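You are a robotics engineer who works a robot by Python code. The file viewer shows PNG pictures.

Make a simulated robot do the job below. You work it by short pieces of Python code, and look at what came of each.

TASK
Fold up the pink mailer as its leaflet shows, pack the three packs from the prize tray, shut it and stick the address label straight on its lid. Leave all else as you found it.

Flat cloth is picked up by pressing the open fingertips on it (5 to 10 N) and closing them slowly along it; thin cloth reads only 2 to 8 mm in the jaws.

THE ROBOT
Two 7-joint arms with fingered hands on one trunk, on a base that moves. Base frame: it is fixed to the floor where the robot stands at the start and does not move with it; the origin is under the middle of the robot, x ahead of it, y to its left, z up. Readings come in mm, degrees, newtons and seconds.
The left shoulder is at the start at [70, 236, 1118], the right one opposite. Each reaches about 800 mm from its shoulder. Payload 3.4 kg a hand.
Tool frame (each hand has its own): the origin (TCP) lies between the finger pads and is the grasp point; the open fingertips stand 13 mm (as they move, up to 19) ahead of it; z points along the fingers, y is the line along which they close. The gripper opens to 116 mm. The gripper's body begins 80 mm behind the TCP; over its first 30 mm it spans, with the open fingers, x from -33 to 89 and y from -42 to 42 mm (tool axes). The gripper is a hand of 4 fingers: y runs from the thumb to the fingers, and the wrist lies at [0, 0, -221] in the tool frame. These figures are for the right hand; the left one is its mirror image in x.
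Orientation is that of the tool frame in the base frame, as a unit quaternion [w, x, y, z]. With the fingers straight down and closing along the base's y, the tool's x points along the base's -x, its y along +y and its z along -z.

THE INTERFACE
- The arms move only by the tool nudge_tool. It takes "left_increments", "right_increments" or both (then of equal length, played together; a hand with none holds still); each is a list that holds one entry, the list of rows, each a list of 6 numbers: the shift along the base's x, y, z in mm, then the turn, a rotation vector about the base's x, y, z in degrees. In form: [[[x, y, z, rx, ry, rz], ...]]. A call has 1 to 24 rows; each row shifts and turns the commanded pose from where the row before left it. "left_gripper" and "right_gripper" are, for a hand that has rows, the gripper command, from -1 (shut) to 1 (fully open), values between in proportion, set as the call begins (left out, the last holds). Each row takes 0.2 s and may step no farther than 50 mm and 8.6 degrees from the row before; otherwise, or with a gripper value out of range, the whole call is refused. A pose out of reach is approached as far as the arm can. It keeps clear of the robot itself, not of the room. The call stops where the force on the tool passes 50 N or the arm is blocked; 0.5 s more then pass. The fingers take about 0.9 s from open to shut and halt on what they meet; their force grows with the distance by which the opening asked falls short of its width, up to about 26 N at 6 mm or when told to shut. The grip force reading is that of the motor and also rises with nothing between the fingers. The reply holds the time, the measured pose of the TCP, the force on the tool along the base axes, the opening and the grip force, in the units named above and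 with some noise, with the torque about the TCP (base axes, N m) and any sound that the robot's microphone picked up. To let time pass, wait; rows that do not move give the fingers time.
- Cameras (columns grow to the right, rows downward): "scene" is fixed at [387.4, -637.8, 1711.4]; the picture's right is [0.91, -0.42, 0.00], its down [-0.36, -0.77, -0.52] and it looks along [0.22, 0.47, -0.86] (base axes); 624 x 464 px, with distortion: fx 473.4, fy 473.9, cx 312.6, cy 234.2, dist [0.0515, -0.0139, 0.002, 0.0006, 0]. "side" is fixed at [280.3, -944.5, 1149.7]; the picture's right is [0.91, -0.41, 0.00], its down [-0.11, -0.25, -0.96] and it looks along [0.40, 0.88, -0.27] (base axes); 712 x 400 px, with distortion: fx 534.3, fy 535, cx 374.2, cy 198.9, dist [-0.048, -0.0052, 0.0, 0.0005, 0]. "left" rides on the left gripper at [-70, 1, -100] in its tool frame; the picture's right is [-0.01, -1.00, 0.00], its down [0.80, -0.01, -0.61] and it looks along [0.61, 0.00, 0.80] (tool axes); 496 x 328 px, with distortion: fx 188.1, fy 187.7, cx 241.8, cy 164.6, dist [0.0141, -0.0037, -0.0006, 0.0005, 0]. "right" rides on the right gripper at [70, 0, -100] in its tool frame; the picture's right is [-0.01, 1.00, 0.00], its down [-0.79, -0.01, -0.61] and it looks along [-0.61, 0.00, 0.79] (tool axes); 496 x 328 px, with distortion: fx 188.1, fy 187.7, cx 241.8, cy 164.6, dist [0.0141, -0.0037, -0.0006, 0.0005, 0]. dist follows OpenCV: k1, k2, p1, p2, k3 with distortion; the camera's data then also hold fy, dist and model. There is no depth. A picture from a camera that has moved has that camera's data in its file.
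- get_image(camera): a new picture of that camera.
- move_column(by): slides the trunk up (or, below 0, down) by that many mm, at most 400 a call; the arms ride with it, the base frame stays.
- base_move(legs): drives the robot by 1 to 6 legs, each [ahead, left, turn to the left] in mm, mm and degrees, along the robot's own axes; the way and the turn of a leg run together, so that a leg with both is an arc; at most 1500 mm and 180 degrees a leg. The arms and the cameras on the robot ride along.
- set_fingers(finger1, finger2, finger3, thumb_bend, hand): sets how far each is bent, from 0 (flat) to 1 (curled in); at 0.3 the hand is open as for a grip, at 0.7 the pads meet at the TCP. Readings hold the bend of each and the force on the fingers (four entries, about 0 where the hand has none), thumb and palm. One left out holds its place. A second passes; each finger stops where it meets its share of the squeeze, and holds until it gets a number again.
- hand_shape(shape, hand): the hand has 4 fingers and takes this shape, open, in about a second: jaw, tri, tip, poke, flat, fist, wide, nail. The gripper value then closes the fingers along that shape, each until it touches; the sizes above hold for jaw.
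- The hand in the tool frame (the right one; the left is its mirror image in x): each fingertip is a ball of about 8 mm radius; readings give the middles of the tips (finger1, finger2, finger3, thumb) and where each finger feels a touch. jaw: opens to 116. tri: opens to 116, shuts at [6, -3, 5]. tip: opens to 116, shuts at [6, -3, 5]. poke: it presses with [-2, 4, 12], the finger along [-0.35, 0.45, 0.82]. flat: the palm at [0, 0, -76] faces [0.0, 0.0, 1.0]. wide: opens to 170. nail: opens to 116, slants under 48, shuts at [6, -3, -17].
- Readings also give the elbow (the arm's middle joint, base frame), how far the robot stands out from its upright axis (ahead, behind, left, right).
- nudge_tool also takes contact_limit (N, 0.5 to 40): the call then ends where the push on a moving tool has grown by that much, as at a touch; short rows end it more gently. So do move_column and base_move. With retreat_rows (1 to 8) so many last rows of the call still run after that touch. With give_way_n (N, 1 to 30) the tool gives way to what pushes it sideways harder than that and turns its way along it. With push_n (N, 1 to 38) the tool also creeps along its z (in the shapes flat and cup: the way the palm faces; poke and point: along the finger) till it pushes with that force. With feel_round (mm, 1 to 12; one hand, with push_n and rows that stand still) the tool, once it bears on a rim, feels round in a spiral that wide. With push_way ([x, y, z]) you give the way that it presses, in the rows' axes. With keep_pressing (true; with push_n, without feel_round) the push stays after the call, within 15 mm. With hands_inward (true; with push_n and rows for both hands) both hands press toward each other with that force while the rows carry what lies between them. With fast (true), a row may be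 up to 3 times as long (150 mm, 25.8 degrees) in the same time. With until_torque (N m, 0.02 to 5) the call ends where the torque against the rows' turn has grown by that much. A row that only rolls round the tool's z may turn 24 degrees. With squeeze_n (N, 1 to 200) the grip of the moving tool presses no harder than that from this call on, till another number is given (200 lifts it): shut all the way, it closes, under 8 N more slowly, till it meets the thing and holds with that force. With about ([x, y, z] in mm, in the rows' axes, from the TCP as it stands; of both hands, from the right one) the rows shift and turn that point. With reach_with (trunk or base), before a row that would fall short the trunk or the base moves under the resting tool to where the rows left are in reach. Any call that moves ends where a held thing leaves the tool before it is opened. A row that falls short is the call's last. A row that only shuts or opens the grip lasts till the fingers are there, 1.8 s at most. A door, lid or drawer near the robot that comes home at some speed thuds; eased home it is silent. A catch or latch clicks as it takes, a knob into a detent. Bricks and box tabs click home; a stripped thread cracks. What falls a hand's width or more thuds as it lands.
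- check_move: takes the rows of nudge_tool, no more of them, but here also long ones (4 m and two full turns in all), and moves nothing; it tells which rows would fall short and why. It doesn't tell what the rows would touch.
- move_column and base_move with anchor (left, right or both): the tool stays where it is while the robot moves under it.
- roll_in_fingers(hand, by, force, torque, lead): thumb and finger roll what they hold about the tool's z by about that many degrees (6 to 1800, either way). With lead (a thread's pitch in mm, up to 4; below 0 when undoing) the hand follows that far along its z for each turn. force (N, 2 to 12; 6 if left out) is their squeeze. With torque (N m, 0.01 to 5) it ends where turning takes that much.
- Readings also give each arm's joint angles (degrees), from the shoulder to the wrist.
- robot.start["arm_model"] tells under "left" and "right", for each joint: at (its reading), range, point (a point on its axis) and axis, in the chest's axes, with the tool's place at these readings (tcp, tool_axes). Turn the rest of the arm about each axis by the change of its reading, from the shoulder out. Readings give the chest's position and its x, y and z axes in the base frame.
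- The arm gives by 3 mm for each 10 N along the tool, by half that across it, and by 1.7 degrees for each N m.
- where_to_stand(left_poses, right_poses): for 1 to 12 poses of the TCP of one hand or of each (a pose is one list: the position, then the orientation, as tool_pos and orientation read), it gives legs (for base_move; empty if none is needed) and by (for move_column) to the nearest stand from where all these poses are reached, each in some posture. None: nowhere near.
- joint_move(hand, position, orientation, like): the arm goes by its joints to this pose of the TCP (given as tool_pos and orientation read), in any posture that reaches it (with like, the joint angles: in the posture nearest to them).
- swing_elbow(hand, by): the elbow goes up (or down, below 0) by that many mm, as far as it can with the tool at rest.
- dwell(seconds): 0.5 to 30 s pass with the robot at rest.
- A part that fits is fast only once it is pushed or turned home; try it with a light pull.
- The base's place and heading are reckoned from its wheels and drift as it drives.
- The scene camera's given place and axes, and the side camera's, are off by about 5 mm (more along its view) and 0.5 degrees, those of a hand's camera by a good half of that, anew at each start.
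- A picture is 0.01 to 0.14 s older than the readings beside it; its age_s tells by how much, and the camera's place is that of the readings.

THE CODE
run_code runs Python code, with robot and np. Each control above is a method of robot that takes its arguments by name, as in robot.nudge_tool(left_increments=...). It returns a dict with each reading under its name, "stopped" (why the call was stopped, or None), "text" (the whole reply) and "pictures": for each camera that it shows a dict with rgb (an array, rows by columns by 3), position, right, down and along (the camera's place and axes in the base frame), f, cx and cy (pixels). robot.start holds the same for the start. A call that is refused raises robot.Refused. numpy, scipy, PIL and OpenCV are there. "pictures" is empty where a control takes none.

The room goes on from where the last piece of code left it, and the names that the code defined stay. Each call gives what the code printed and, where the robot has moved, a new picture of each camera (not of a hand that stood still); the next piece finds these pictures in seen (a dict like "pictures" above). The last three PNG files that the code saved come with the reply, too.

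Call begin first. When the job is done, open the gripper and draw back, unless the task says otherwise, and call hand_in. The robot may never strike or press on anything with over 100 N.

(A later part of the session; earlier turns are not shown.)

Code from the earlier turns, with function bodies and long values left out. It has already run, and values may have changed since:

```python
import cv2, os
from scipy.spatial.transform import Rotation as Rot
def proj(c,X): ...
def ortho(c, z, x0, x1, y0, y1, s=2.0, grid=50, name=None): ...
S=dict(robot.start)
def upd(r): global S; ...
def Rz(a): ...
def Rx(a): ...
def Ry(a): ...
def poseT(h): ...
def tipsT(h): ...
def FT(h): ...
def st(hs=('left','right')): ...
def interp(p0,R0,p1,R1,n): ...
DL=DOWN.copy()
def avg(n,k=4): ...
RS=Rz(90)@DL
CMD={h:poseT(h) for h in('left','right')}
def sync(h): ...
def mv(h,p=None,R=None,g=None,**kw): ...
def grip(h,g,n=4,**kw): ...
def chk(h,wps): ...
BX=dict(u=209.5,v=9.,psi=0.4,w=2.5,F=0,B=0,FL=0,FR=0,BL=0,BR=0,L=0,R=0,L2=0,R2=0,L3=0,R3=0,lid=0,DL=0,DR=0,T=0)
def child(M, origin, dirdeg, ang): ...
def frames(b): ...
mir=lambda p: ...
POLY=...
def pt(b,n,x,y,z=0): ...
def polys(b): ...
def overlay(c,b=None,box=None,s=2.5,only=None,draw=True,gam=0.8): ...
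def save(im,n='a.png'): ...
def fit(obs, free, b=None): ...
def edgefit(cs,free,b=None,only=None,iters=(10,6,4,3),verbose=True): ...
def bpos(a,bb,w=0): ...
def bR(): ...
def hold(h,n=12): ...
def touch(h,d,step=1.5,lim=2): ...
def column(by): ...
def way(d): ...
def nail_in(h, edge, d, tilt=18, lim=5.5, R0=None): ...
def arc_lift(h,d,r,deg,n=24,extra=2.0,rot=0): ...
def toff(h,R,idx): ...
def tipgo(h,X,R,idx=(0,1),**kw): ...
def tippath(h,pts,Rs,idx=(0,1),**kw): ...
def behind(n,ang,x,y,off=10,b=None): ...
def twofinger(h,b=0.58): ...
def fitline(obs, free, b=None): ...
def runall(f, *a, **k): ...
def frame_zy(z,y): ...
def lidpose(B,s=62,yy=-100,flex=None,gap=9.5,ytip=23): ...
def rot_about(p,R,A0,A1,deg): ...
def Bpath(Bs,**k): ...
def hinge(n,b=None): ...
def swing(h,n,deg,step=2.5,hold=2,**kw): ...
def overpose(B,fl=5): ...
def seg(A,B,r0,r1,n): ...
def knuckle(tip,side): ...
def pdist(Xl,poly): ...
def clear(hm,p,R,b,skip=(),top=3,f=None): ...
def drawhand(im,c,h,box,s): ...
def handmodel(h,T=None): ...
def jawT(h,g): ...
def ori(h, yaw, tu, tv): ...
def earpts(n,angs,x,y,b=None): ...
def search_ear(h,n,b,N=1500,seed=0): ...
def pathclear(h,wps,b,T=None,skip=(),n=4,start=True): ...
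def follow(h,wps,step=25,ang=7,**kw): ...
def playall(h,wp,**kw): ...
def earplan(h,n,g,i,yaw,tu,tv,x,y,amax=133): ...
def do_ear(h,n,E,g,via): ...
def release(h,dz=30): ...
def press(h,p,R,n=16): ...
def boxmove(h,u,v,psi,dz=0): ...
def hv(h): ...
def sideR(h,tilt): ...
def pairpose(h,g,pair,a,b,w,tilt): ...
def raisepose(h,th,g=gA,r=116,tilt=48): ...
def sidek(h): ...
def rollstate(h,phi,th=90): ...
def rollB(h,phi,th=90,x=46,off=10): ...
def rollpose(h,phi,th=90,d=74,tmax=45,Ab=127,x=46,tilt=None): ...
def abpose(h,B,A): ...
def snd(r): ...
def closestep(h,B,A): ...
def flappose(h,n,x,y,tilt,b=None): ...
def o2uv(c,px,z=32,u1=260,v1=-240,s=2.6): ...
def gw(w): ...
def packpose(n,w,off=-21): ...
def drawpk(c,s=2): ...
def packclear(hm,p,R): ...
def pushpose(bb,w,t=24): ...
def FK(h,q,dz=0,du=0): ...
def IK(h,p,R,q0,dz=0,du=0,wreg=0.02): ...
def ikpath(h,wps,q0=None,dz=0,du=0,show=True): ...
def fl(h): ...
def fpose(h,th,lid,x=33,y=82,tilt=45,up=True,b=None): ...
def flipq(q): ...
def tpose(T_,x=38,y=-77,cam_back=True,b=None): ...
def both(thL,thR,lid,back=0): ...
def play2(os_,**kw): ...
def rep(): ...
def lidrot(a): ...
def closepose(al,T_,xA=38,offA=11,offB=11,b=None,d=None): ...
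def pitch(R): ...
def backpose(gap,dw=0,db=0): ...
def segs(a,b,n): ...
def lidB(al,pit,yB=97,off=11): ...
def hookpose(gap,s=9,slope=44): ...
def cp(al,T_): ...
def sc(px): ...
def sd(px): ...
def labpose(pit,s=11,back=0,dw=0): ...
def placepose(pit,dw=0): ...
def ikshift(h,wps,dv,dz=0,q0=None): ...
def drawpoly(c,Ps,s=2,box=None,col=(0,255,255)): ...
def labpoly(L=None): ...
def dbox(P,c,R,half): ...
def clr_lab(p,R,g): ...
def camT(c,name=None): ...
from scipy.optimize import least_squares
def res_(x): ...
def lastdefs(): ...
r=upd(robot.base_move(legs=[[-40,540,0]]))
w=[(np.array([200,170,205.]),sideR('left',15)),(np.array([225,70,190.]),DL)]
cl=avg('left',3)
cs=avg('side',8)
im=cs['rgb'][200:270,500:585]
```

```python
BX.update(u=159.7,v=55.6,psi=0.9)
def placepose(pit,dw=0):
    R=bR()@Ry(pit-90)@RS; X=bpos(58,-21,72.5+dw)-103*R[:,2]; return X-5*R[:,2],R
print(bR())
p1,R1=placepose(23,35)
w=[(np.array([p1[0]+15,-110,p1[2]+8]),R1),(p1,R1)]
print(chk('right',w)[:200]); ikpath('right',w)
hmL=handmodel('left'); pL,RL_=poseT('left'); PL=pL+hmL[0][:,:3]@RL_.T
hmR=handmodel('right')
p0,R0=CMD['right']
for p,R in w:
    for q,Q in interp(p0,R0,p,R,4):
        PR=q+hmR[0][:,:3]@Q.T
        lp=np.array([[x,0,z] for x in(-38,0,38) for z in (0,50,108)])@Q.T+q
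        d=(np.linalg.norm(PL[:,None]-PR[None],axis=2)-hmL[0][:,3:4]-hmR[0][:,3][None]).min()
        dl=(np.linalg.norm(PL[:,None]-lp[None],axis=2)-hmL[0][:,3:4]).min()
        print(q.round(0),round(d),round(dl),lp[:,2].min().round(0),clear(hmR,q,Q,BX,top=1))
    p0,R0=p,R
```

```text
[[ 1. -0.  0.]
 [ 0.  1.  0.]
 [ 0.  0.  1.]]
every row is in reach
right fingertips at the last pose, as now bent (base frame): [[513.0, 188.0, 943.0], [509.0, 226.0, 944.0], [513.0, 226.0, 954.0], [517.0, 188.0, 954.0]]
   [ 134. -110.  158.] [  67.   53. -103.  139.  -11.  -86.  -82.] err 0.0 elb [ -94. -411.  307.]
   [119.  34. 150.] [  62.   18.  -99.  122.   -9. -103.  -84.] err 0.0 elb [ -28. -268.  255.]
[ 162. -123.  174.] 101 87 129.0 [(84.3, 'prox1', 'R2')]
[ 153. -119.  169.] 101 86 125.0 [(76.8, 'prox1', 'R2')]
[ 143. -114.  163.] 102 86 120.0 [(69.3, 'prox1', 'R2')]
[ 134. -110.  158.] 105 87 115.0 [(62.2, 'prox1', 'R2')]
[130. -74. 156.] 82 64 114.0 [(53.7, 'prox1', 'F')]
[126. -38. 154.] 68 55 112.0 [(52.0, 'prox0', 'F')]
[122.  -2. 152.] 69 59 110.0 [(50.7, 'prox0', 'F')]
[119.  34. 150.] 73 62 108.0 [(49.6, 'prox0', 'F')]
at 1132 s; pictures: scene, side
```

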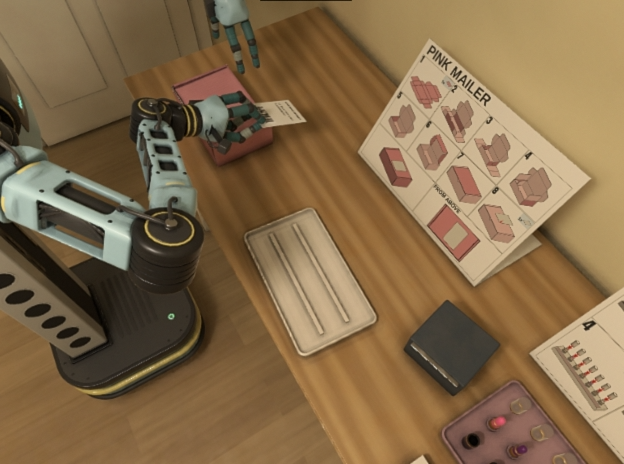

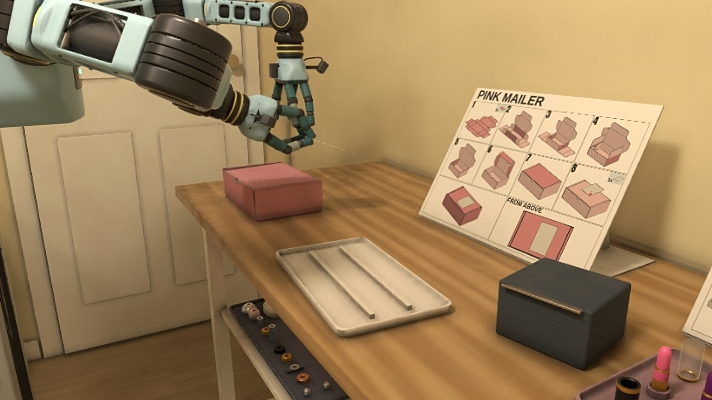

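```python
w[0]=(np.array([150,-100,160.]),R1)
follow('right',w,step=14,ang=3); mv('right',hold=2)
mv('left',np.array([215,36,190.]),DL,step=15,hold=3); st()
def labin(x,pose=None):
    # label in right tool frame: x=(dx,dy,dz of pinch line point, pitch, yaw, roll)
    p,R=pose or poseT('right'); Q=Rot.from_euler('xyz',x[3:6],degrees=True).as_matrix()
    return [p+R@(np.array([x[0],x[1],4])+Q@np.array([a*38,0,b+x[2]])) for a,b in ((-1,104),(1,104),(1,-10),(-1,-10))]
LX=np.array([0,0,0,0,0,0.])
cl=avg('left',3); cr=avg('right',3); cs=avg('scene',3); cd=avg('side',3)
P=labin(LX); print(np.round(P,1))
save(drawpoly(cl,[P],s=4,box=(120,50,370,260)),'l.png')
save(drawpoly(cr,[P],s=5,box=(185,35,385,215)),'r.png')
save(drawpoly(cs,[P],s=7,box=(150,40,290,170)),'s.png')
```

```text
left p [214.8  37.2 191.4] z [0.0, 0.0, -1.0] y [0.01, 1.0, 0.0] F [ 0.5 -0.   0.3] w 114.9 ff [0.1, 0.0, 0.1, 0.0, 0.1, 0.0] 
   q [101.9, 7.0, -104.2, 63.3, 106.2, -84.2, 144.1] elb [ 11.8 267.9 437.8]
right p [119.2  35.1 149.4] z [0.92, 0.01, -0.39] y [-0.39, -0.01, -0.92] F [ 0.7 -0.6  0.4] w 0.1 ff [11.6, 13.0, 13.1, 0.0, 11.5, 0.0] 
   q [62.3, 17.8, -100.2, 121.8, -8.4, -103.8, -83.1] elb [ -27.4 -268.4  258.9]
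[[218.1  74.7 107.5]
 [219.4  -1.3 107.7]
 [114.3  -2.9 151.9]
 [113.   73.  151.6]]
at 1138 s; pictures: scene, right, left, side, l.png, r.png, s.png
```

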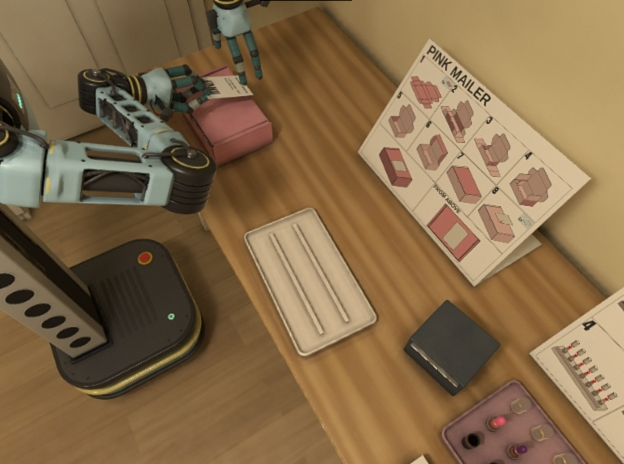

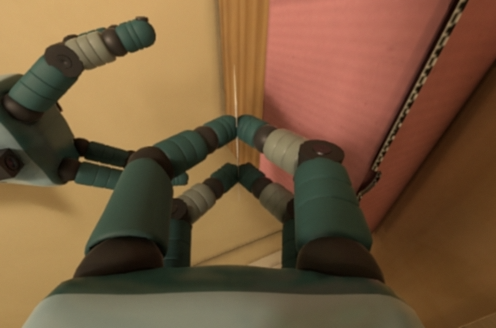

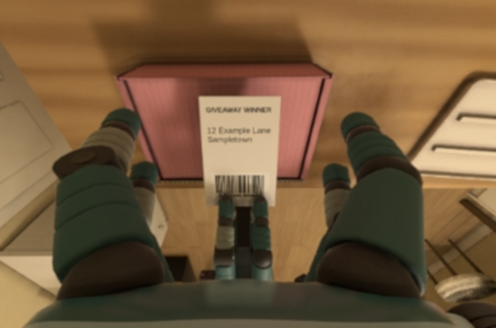

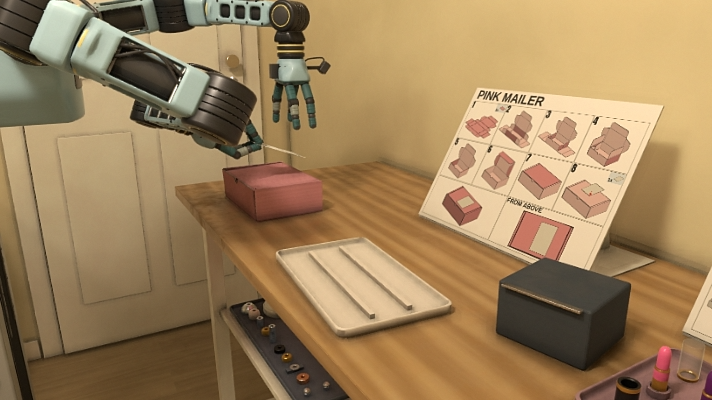

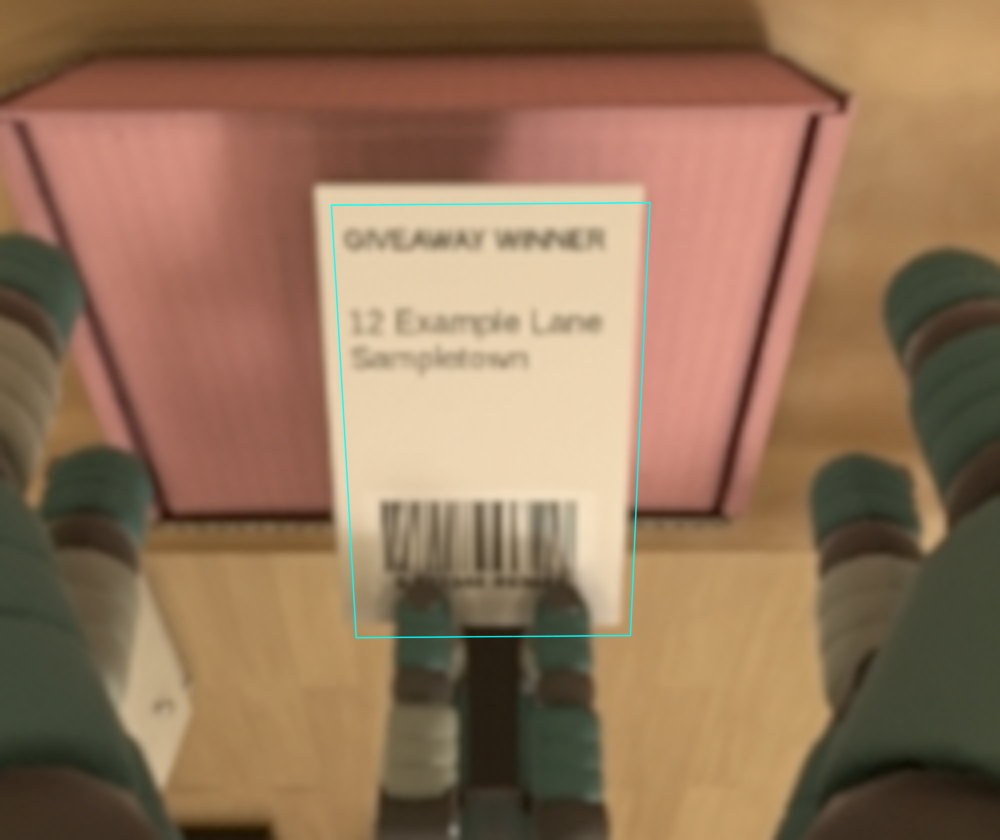

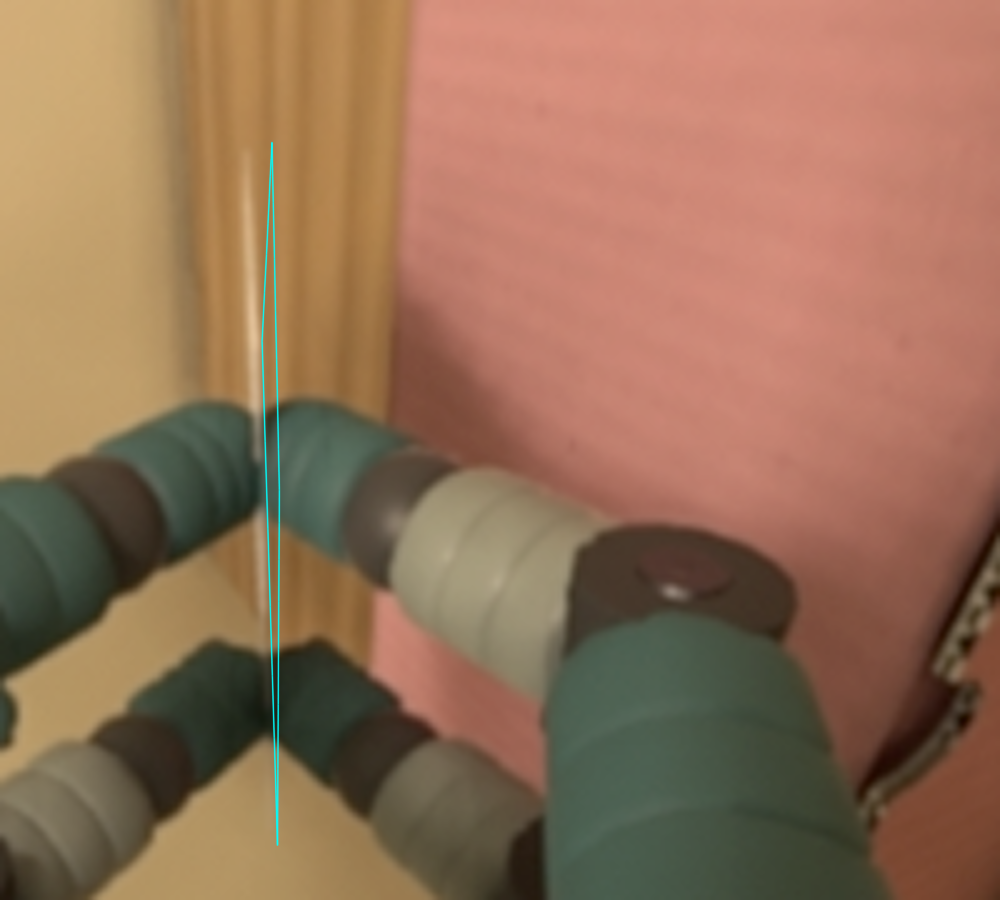

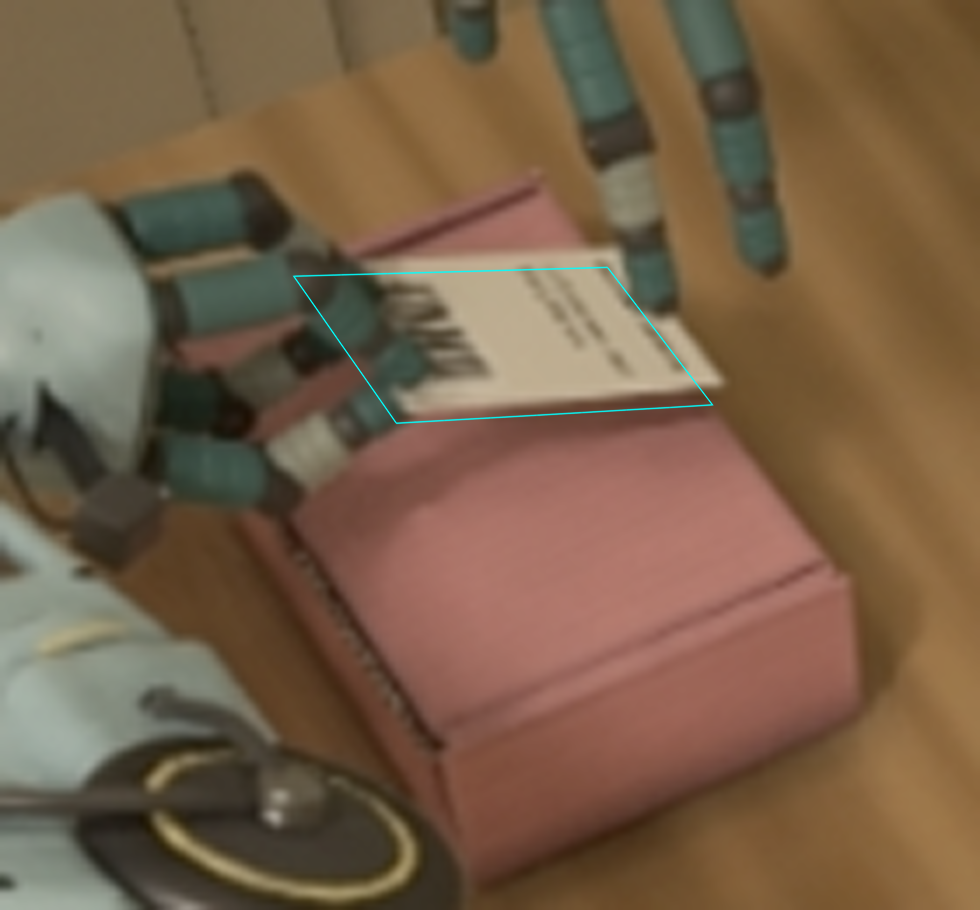

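```python
from scipy.ndimage import map_coordinates as mc_
def labw(x):  # far-edge centre u,v,w ; yaw ; pitch(down to far) ; roll
    Q=Rz(x[3])@Ry(x[4])@Rx(x[5]); return np.array([np.array(x[:3])+Q@np.array([a,b,0]) for a,b in ((0,38),(0,-38),(-114,-38),(-114,38))])
def edgepts(c,A,B,ts,rad=5,ch=1,thr=12,cen=None):
    im=cv2.GaussianBlur(c['rgb'][...,ch].astype(np.float32),(0,0),0.5); out=[]
    for t in ts:
        X=A+(B-A)*t; uv,uv2,uc=proj(c,[X,X+(B-A)*0.01,cen]); d=uv2-uv; d/=np.linalg.norm(d); nn=np.array([-d[1],d[0]]); nn*=-np.sign(nn@(uc-uv))
        ss=np.arange(-rad-2,rad+2.01,.25); L_=uv+ss[:,None]*nn; v=mc_(im,[L_[:,1],L_[:,0]],order=1,mode='nearest')
        g=v[:-12]-v[12:]; i=np.argmax(g)
        if g[i]<thr or i in (0,len(g)-1): continue
        sg=v[i:i+13]; mid=(sg[0]+sg[-1])/2; j=np.argmax(sg<mid); fr=(sg[j-1]-mid)/(sg[j-1]-sg[j])
        out.append((t,uv+nn*(ss[i+j-1]+.25*fr),nn))
    return out
def labfit(cams,x0,free,extra=None,ch=2,spans={0:(.08,.92),1:(.05,.85),3:(.15,.95)}):
    x=np.array(x0,float)
    for rad in (6,3,2):
        P=labw(x); ob=[]
        for c in cams:
            for k,(a,b) in spans.items():
                ob+=[(c,k,t,uv,nn) for t,uv,nn in edgepts(c,P[k],P[(k+1)%4],np.linspace(a,b,14),rad,ch,cen=P.mean(0))]
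        def r(y):
            xx=x.copy(); xx[free]=y; P=labw(xx)
            e=[(proj(c,P[k]+(P[(k+1)%4]-P[k])*t)-uv)@nn for c,k,t,uv,nn in ob]
            return np.r_[e,extra(P) if extra else []]
        s=least_squares(r,x[free],loss='cauchy',f_scale=0.6); x[free]=s.x
    print('labfit',len(ob),x.round(1),'med',np.median(np.abs(s.fun)).round(2)); return x
pR,RR=poseT('right'); tipc=pR+4*RR[:,2]
def ex(P):
    n=np.cross(P[1]-P[0],P[3]-P[0]); n/=np.linalg.norm(n)
    return [2*((tipc-P[0])@n), 2*(proj(cr,P[1])[0]-(185+246/5-.4))]
x1=labfit([cl],[222,39,112,0.9,20,0],[0,1,2,3,4],ex)
x2=labfit([cl],x1,[0,1,2,3,4,5],ex)
x3=labfit([cs],x1,[0,1,3])
b2=edgefit([cl],['u','v','psi'],only=['R','F','L','B','L2','R2'])
save(drawpoly(cl,[labw(x1)],s=4,box=(120,50,370,260)),'l.png')
save(drawpoly(cs,[labw(x1)],s=7,box=(150,40,290,170)),'s.png')
save(drawpoly(cd,[labw(x1)],s=7,box=(210,110,340,230)),'d.png')
print((labw(x1)-pR)@RR)
```

```text
labfit 42 [224.4  39.4 111.2   0.6  19.9   0. ] med 0.13
labfit 42 [224.7  39.2 112.1   0.6  19.4   1.5] med 0.11
labfit 38 [225.7  38.9 111.2  -0.4  19.9   0. ] med 0.11
edgefit 107 {'u': 159.4, 'v': 52.5, 'psi': 0.9} med 0.34
[[-40.6  -5.8 112. ]
 [ 35.4  -5.3 111.6]
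 [ 34.8   0.4  -2.2]
 [-41.2  -0.1  -1.8]]
at 1138 s; pictures: l.png, s.png, d.png
```

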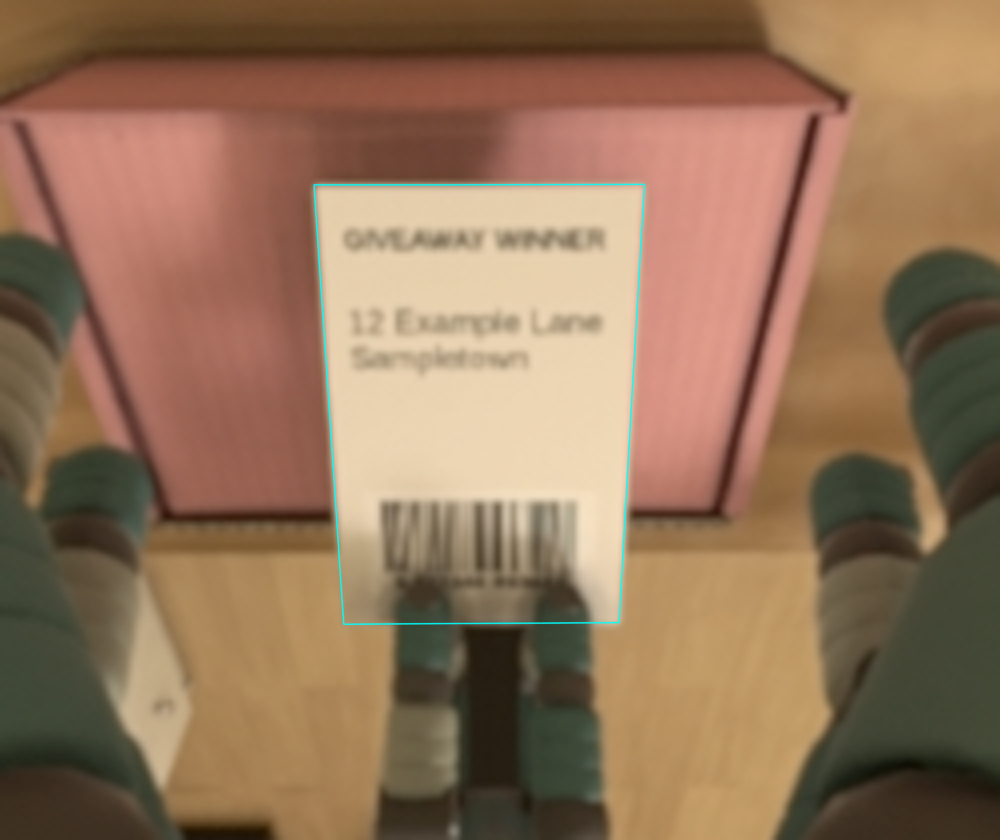

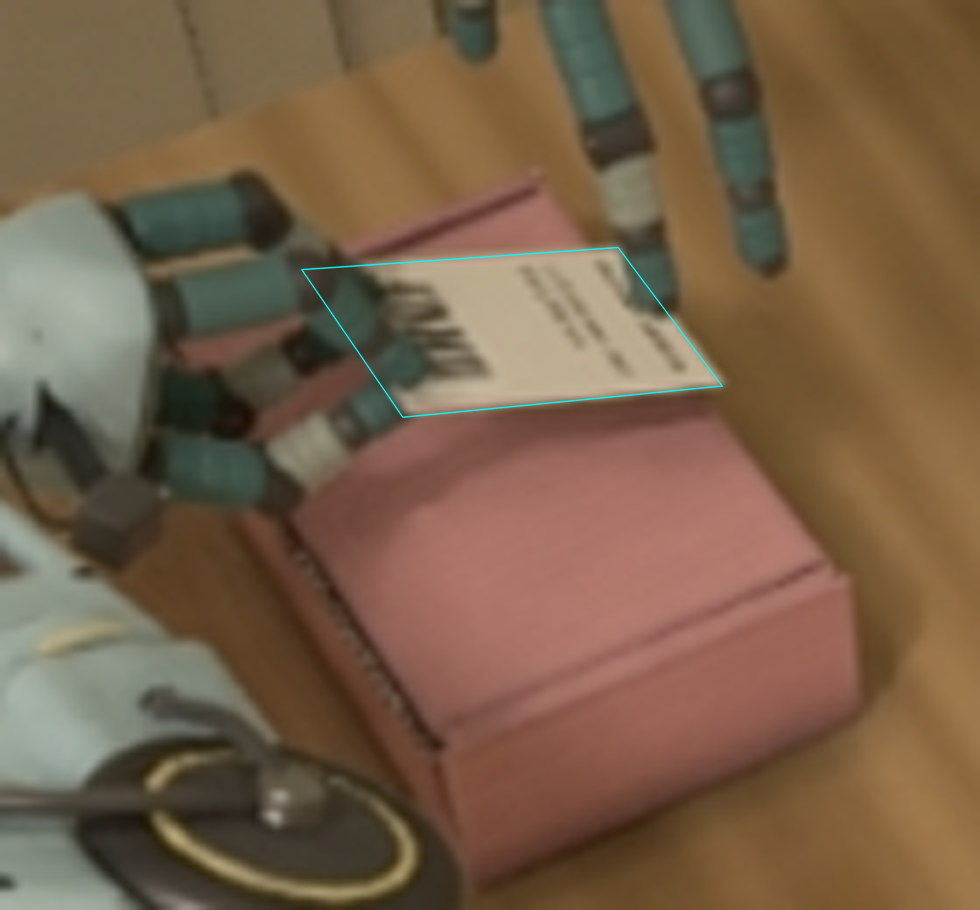

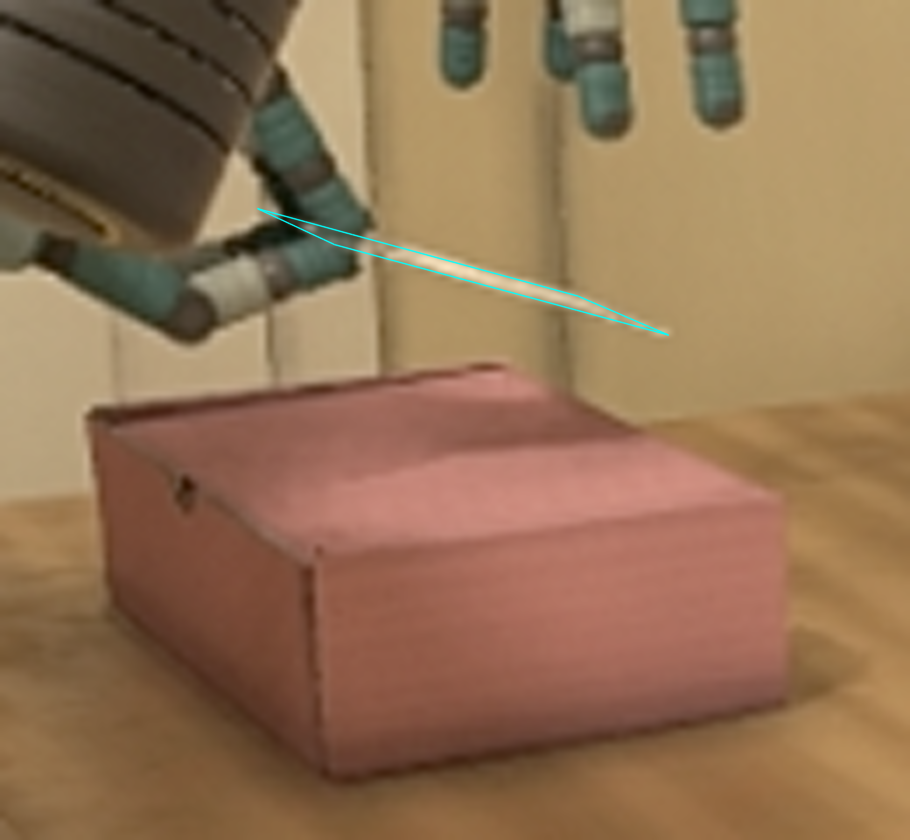

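```python
def movelab(x,tgt,yaw,dpitch=0,**kw):
    p,R=CMD['right']; Q=Rz(yaw-x[3])@Ry(dpitch); c0=np.array(x[:3])
    return mv('right',np.array(tgt)+Q@(p-c0),Q@R,**kw)
r=movelab(x1,[217.7,35.2,77.5],0.9,step=6,hold=2); print(r['stopped']); st()
cl=avg('left',3); cr=avg('right',3); cd=avg('side',3)
pR,RR=poseT('right'); tipc=pR+4*RR[:,2]
print(clear(handmodel('right'),pR,RR,BX))
def ex2(P):
    n=np.cross(P[1]-P[0],P[3]-P[0]); n/=np.linalg.norm(n); return [2*((tipc-P[0])@n)]
x2=labfit([cl],[217.7,35.2,77.5,0.9,19.9,0],[0,1,2,3],ex2)
print((labw(x2)-pR)@RR)
im=ortho(cl,71.5,60,260,-80,190,4,name='lo.png')
save(drawpoly(cr,[labw(x2)],s=5,box=(185,35,385,215)),'r.png')
save(drawpoly(cd,[],s=7,box=(210,110,340,230)),'d.png')
```

```text
None
left p [214.9  37.2 191.4] z [0.0, 0.0, -1.0] y [0.01, 1.0, 0.0] F [-0.4 -0.3  0.2] w 114.9 ff [0.0, 0.1, 0.0, 0.0, 0.1, 0.0] 
   q [101.9, 7.0, -104.2, 63.3, 106.2, -84.2, 144.1] elb [ 11.8 267.9 437.8]
right p [112.   30.6 117.7] z [0.92, 0.02, -0.39] y [-0.39, -0.01, -0.92] F [0.6 0.3 0.1] w 0.1 ff [11.6, 13.1, 13.0, 0.1, 11.6, 0.1] 
   q [59.8, 18.3, -104.1, 119.5, -12.4, -101.6, -80.1] elb [ -33.8 -268.7  245.4]
[(21.3, 'dist0', 'F'), (26.8, 'dist0', 'lid'), (27.5, 'dist0', 'T')]
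labfit 42 [217.9  36.9  79.3   1.   19.9   0. ] med 0.08
[[-42.   -5.8 112.7]
 [ 34.   -5.3 112.4]
 [ 33.6   0.4  -1.4]
 [-42.4  -0.1  -1.2]]
at 1140 s; pictures: scene, right, side, lo.png, r.png, d.png
```

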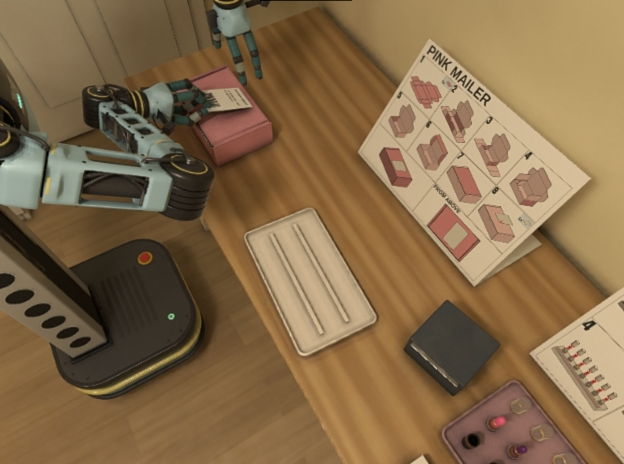

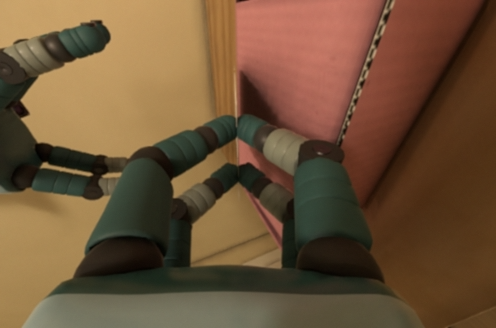

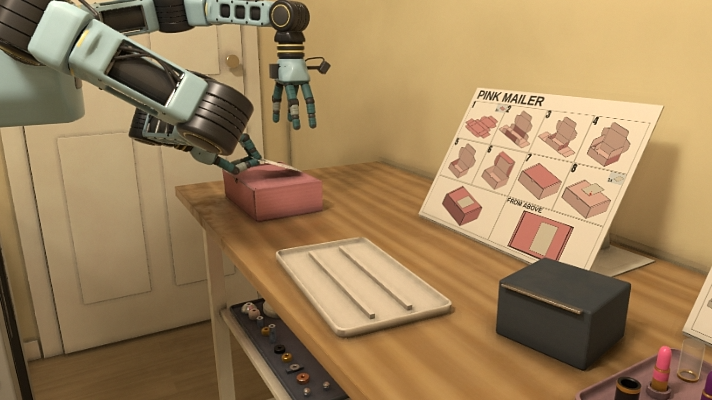

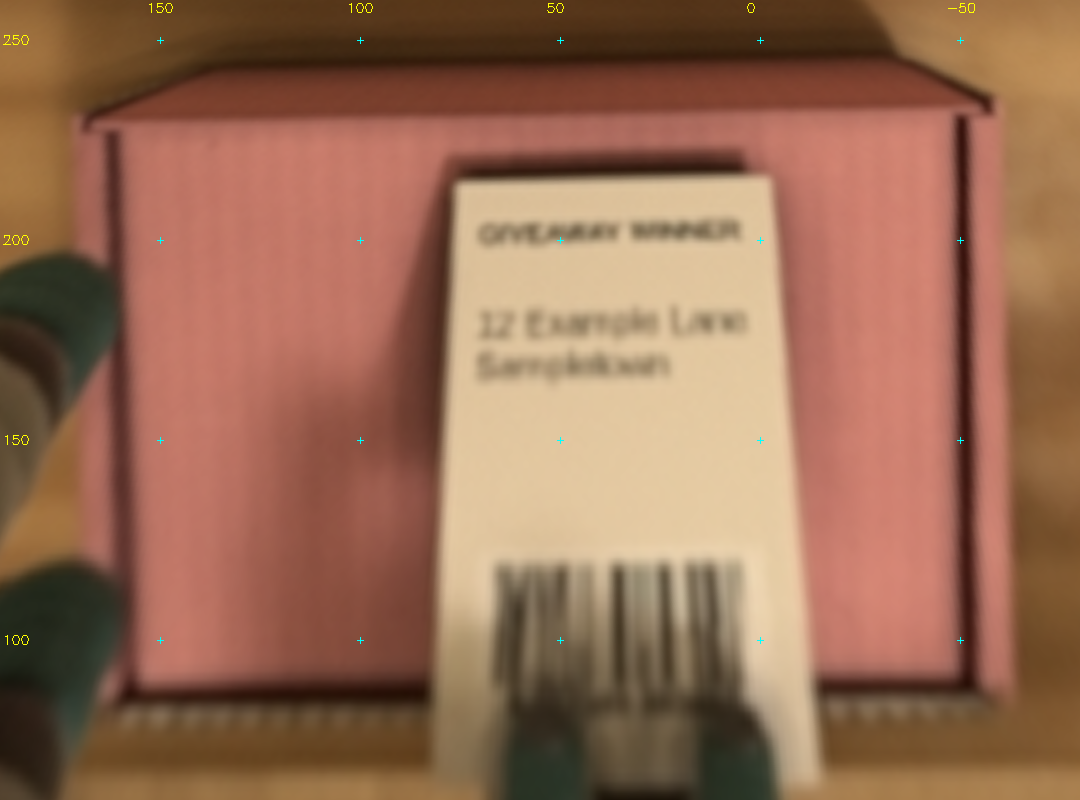

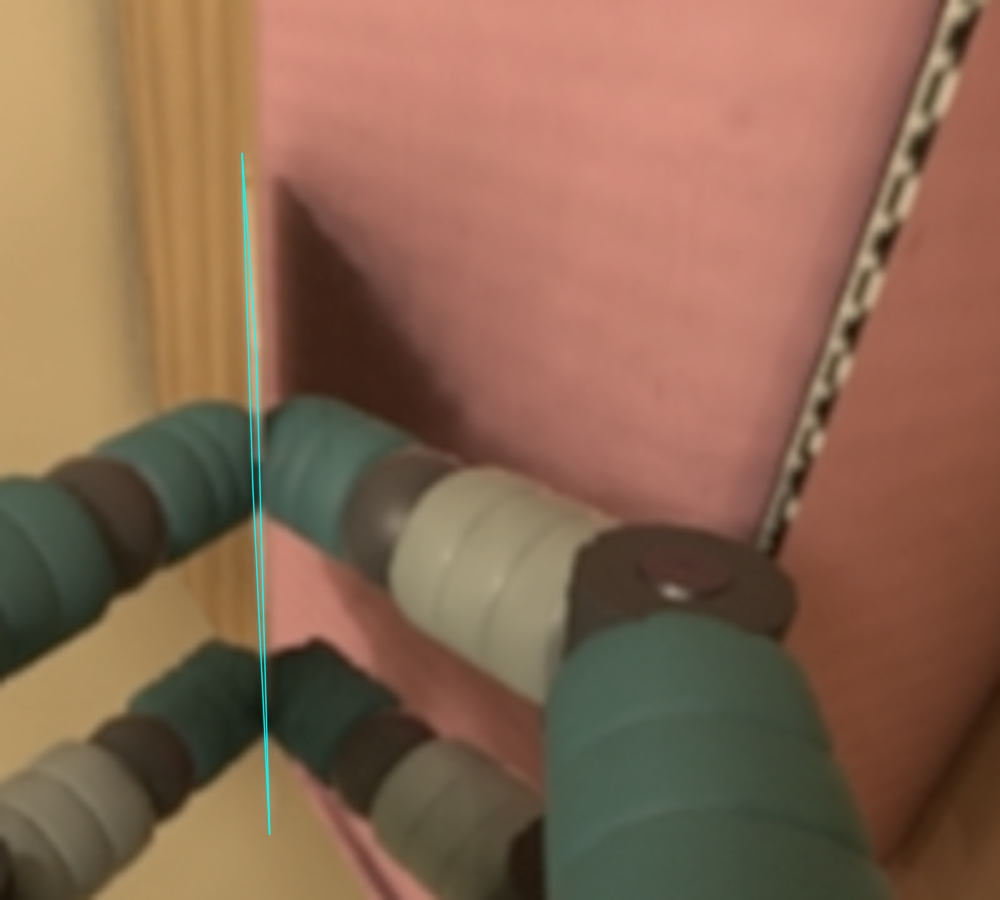

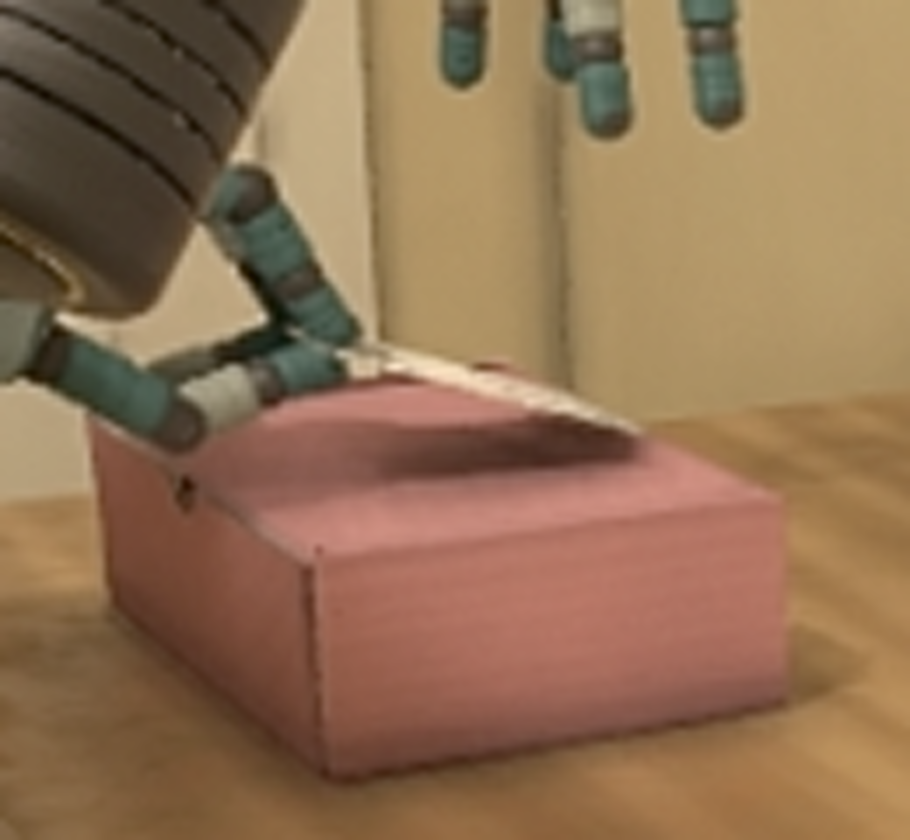

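```python
p,R=CMD['right']
r=mv('right',p+np.array([-0.3,-1.7,-3]),R,step=3,hold=2)
r=mv('right',p+np.array([-0.8,-1.7,-9.5]),R,step=2,hold=2,contact_limit=3); print(r['stopped'],snd(r),FT('right'),S['right_finger forces'])
cl=avg('left',3); cd=avg('side',3); cr=avg('right',3)
pR,RR=poseT('right'); tipc=pR+4*RR[:,2]
x3=labfit([cl],[217.7,35.2,72.5,0.9,19,0],[0,1,2,3,4],ex2)
im=ortho(cl,71.5,60,260,-80,190,4,name='lo.png')
save(drawpoly(cr,[],s=5,box=(185,35,385,215)),'r.png')
save(drawpoly(cd,[],s=7,box=(210,110,340,230)),'d.png'); st()
```

```text
None [] [0.5 0.6 1.1] [11.7, 13.0, 13.5, 0.1, 11.5, 0.0]
labfit 42 [216.4  34.6  72.9   1.2  17.9   0. ] med 0.12
left p [214.8  37.2 191.4] z [0.0, 0.0, -1.0] y [0.01, 1.0, 0.0] F [-0.9 -0.5 -0.3] w 114.9 ff [0.0, 0.0, 0.0, 0.0, 0.1, 0.0] 
   q [101.9, 7.0, -104.2, 63.3, 106.2, -84.2, 144.1] elb [ 11.8 267.9 437.8]
right p [110.9  28.9 107.4] z [0.92, 0.02, -0.39] y [-0.39, -0.01, -0.92] F [0.5 0.6 1.1] w 0.1 ff [11.7, 13.0, 13.5, 0.1, 11.5, 0.0] 
   q [59.0, 18.7, -105.2, 118.8, -13.5, -100.9, -79.1] elb [ -36.2 -270.4  242.1]
at 1142 s; pictures: scene, right, side, lo.png, r.png, d.png
```

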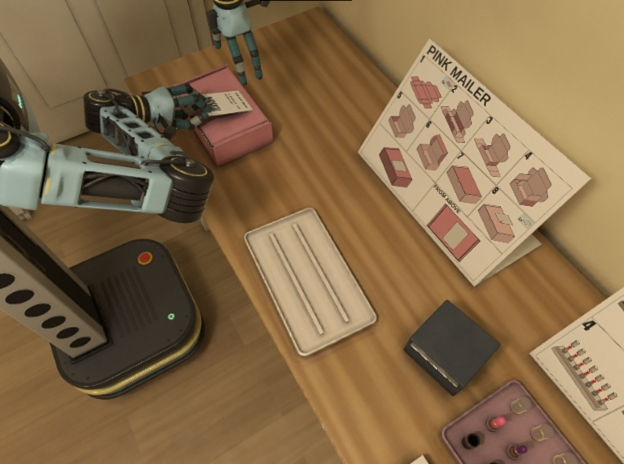

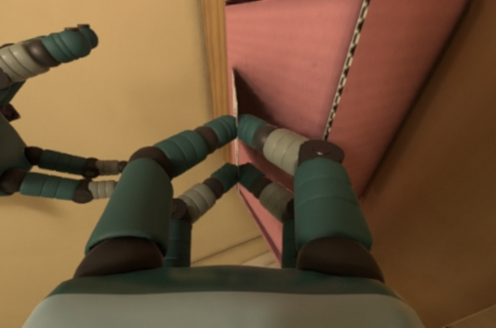

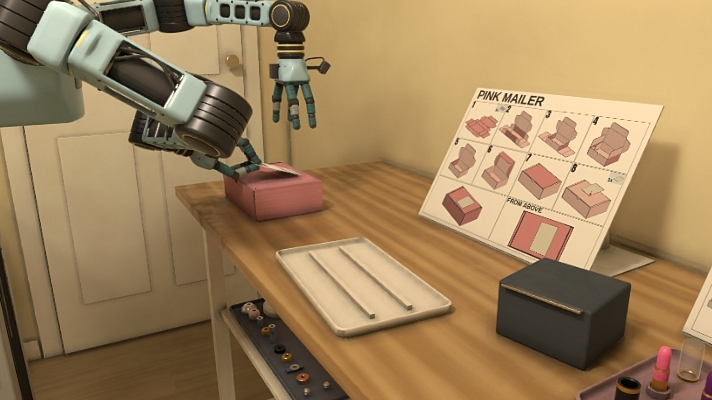

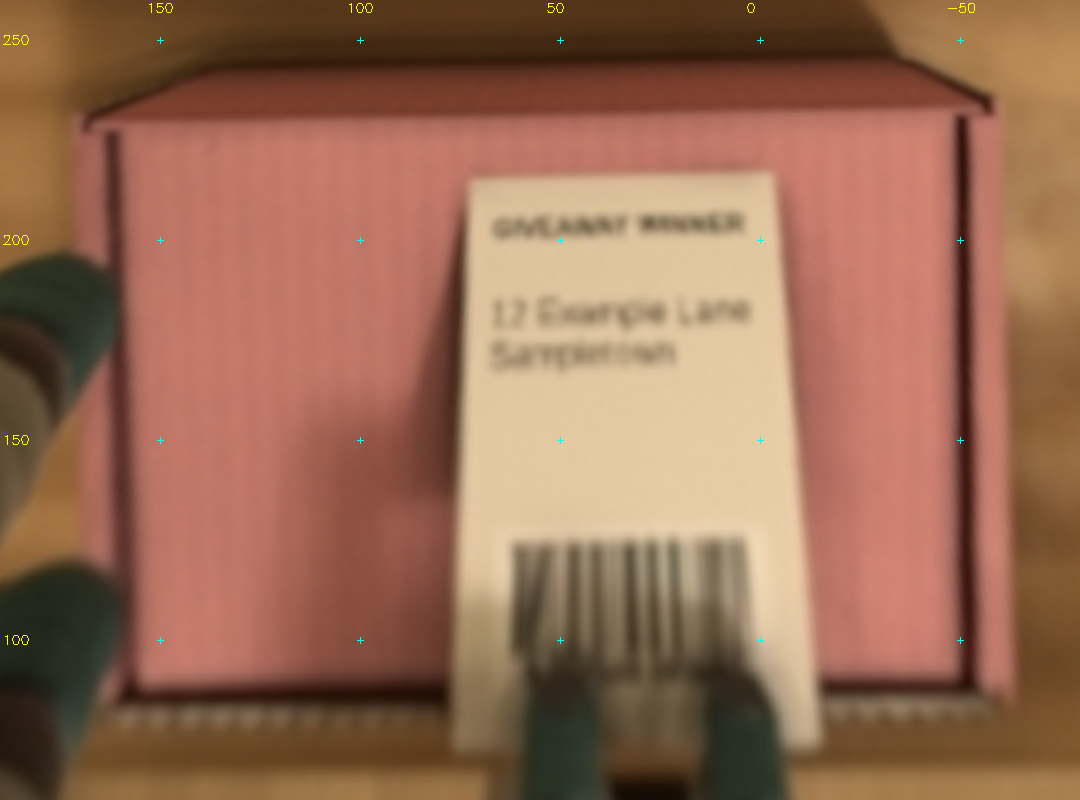

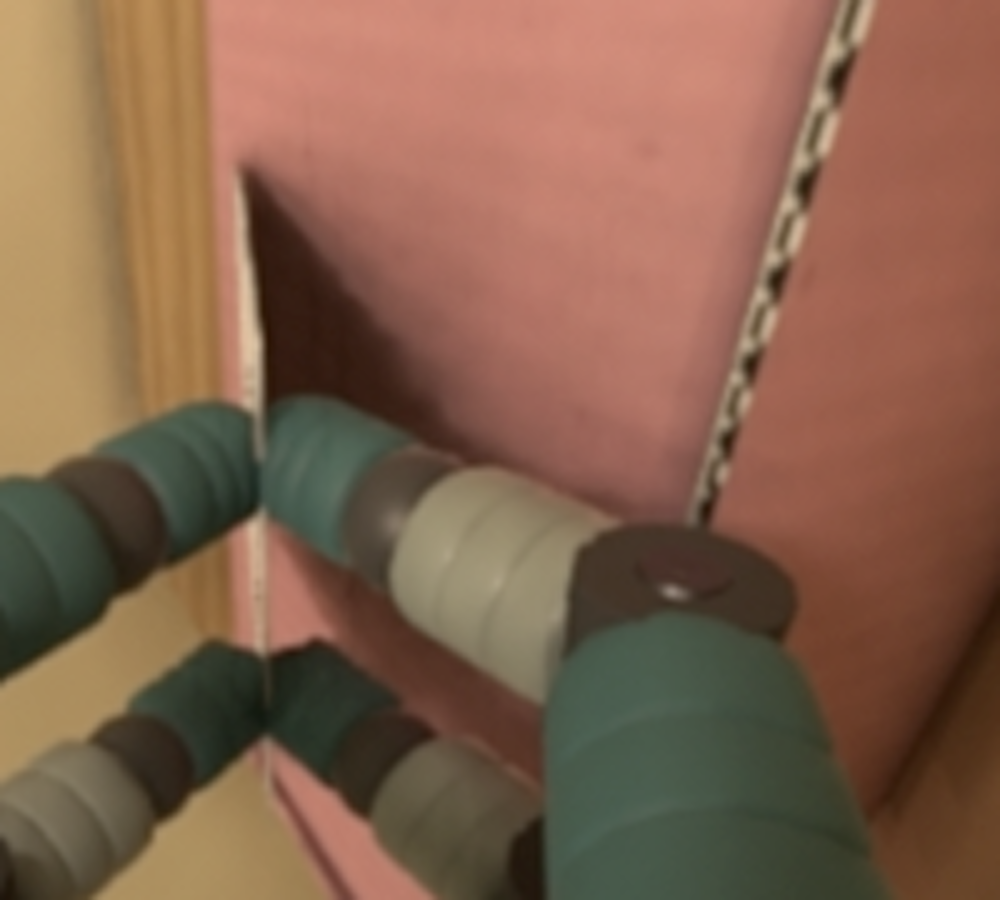

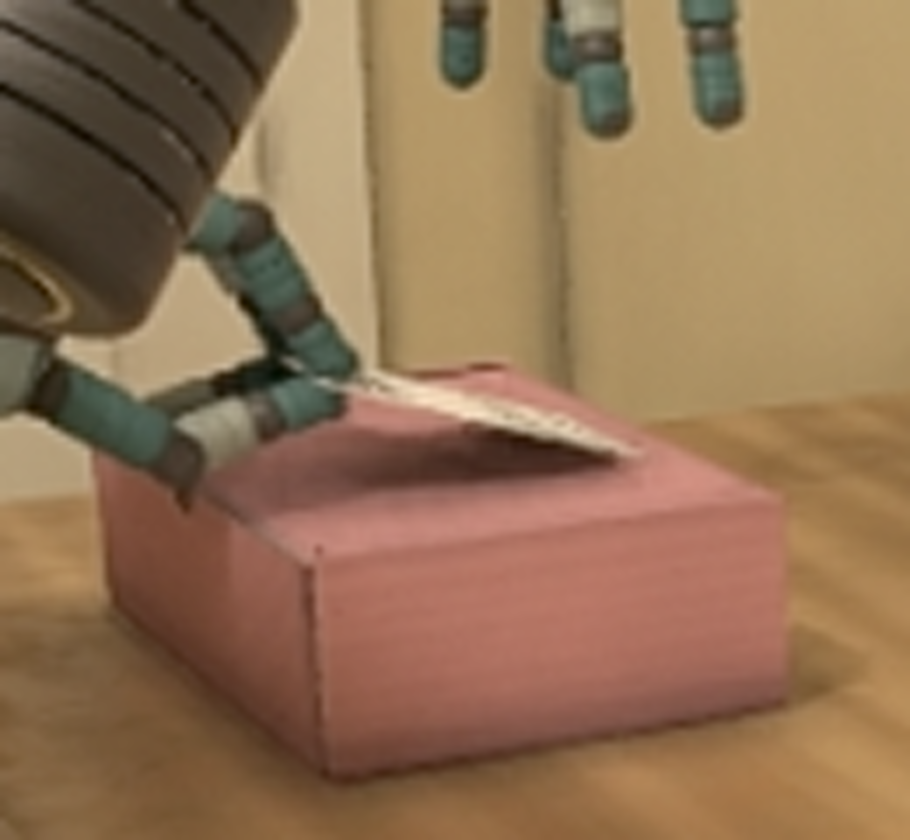

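```python
p,R=CMD['right']; c0=np.array(x3[:3]); Q=Rz(-0.3)
r=mv('right',c0+Q@(p-c0)+np.array([0,0,-2.5]),Q@R,step=2,hold=2,contact_limit=3); print(r['stopped'],FT('right'))
print(clear(handmodel('right'),*poseT('right'),BX))
RLp=Rz(0.9)@DL
mv('left',np.array([227,34.5,150.]),RLp,g=gw(26),step=15)
mv('left',np.array([227,34.5,102.]),RLp,step=12,hold=3)
print(tipsT('left').round(1)); st()
cl=avg('left',3); cd=avg('side',3); cr=avg('right',3)
save(drawpoly(cl,[labw(x3)],s=3,box=(100,20,390,280)),'l.png')
save(drawpoly(cd,[],s=7,box=(210,110,340,230)),'d.png')
```

```text
None [-1.   0.1  0.3]
[(10.8, 'dist0', 'F'), (15.8, 'dist1', 'lid'), (16.6, 'dist1', 'T')]
[[245.2  59.4  99.5]
 [206.7  58.8  99.9]
 [207.3  16.1  98.9]
 [244.3  16.6  98.5]]
left p [226.   37.5 103.5] z [-0.01, -0.0, -1.0] y [-0.01, 1.0, -0.0] F [-0.6 -0.  -0.2] w 25.5 ff [0.1, 0.1, 0.0, 0.0, 0.0, 0.1] 
   q [92.4, 3.3, -108.0, 56.0, 102.3, -76.7, 141.9] elb [ 17.  252.9 391.4]
right p [110.3  29.6 106.1] z [0.92, 0.01, -0.39] y [-0.39, -0.01, -0.92] F [-0.4  0.2  0.6] w 0.1 ff [11.8, 13.3, 14.0, 0.0, 11.4, 0.0] 
   q [58.6, 18.3, -105.3, 118.0, -13.7, -101.1, -78.7] elb [ -35.4 -268.6  241.5]
at 1146 s; pictures: scene, left, side, l.png, d.png
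```

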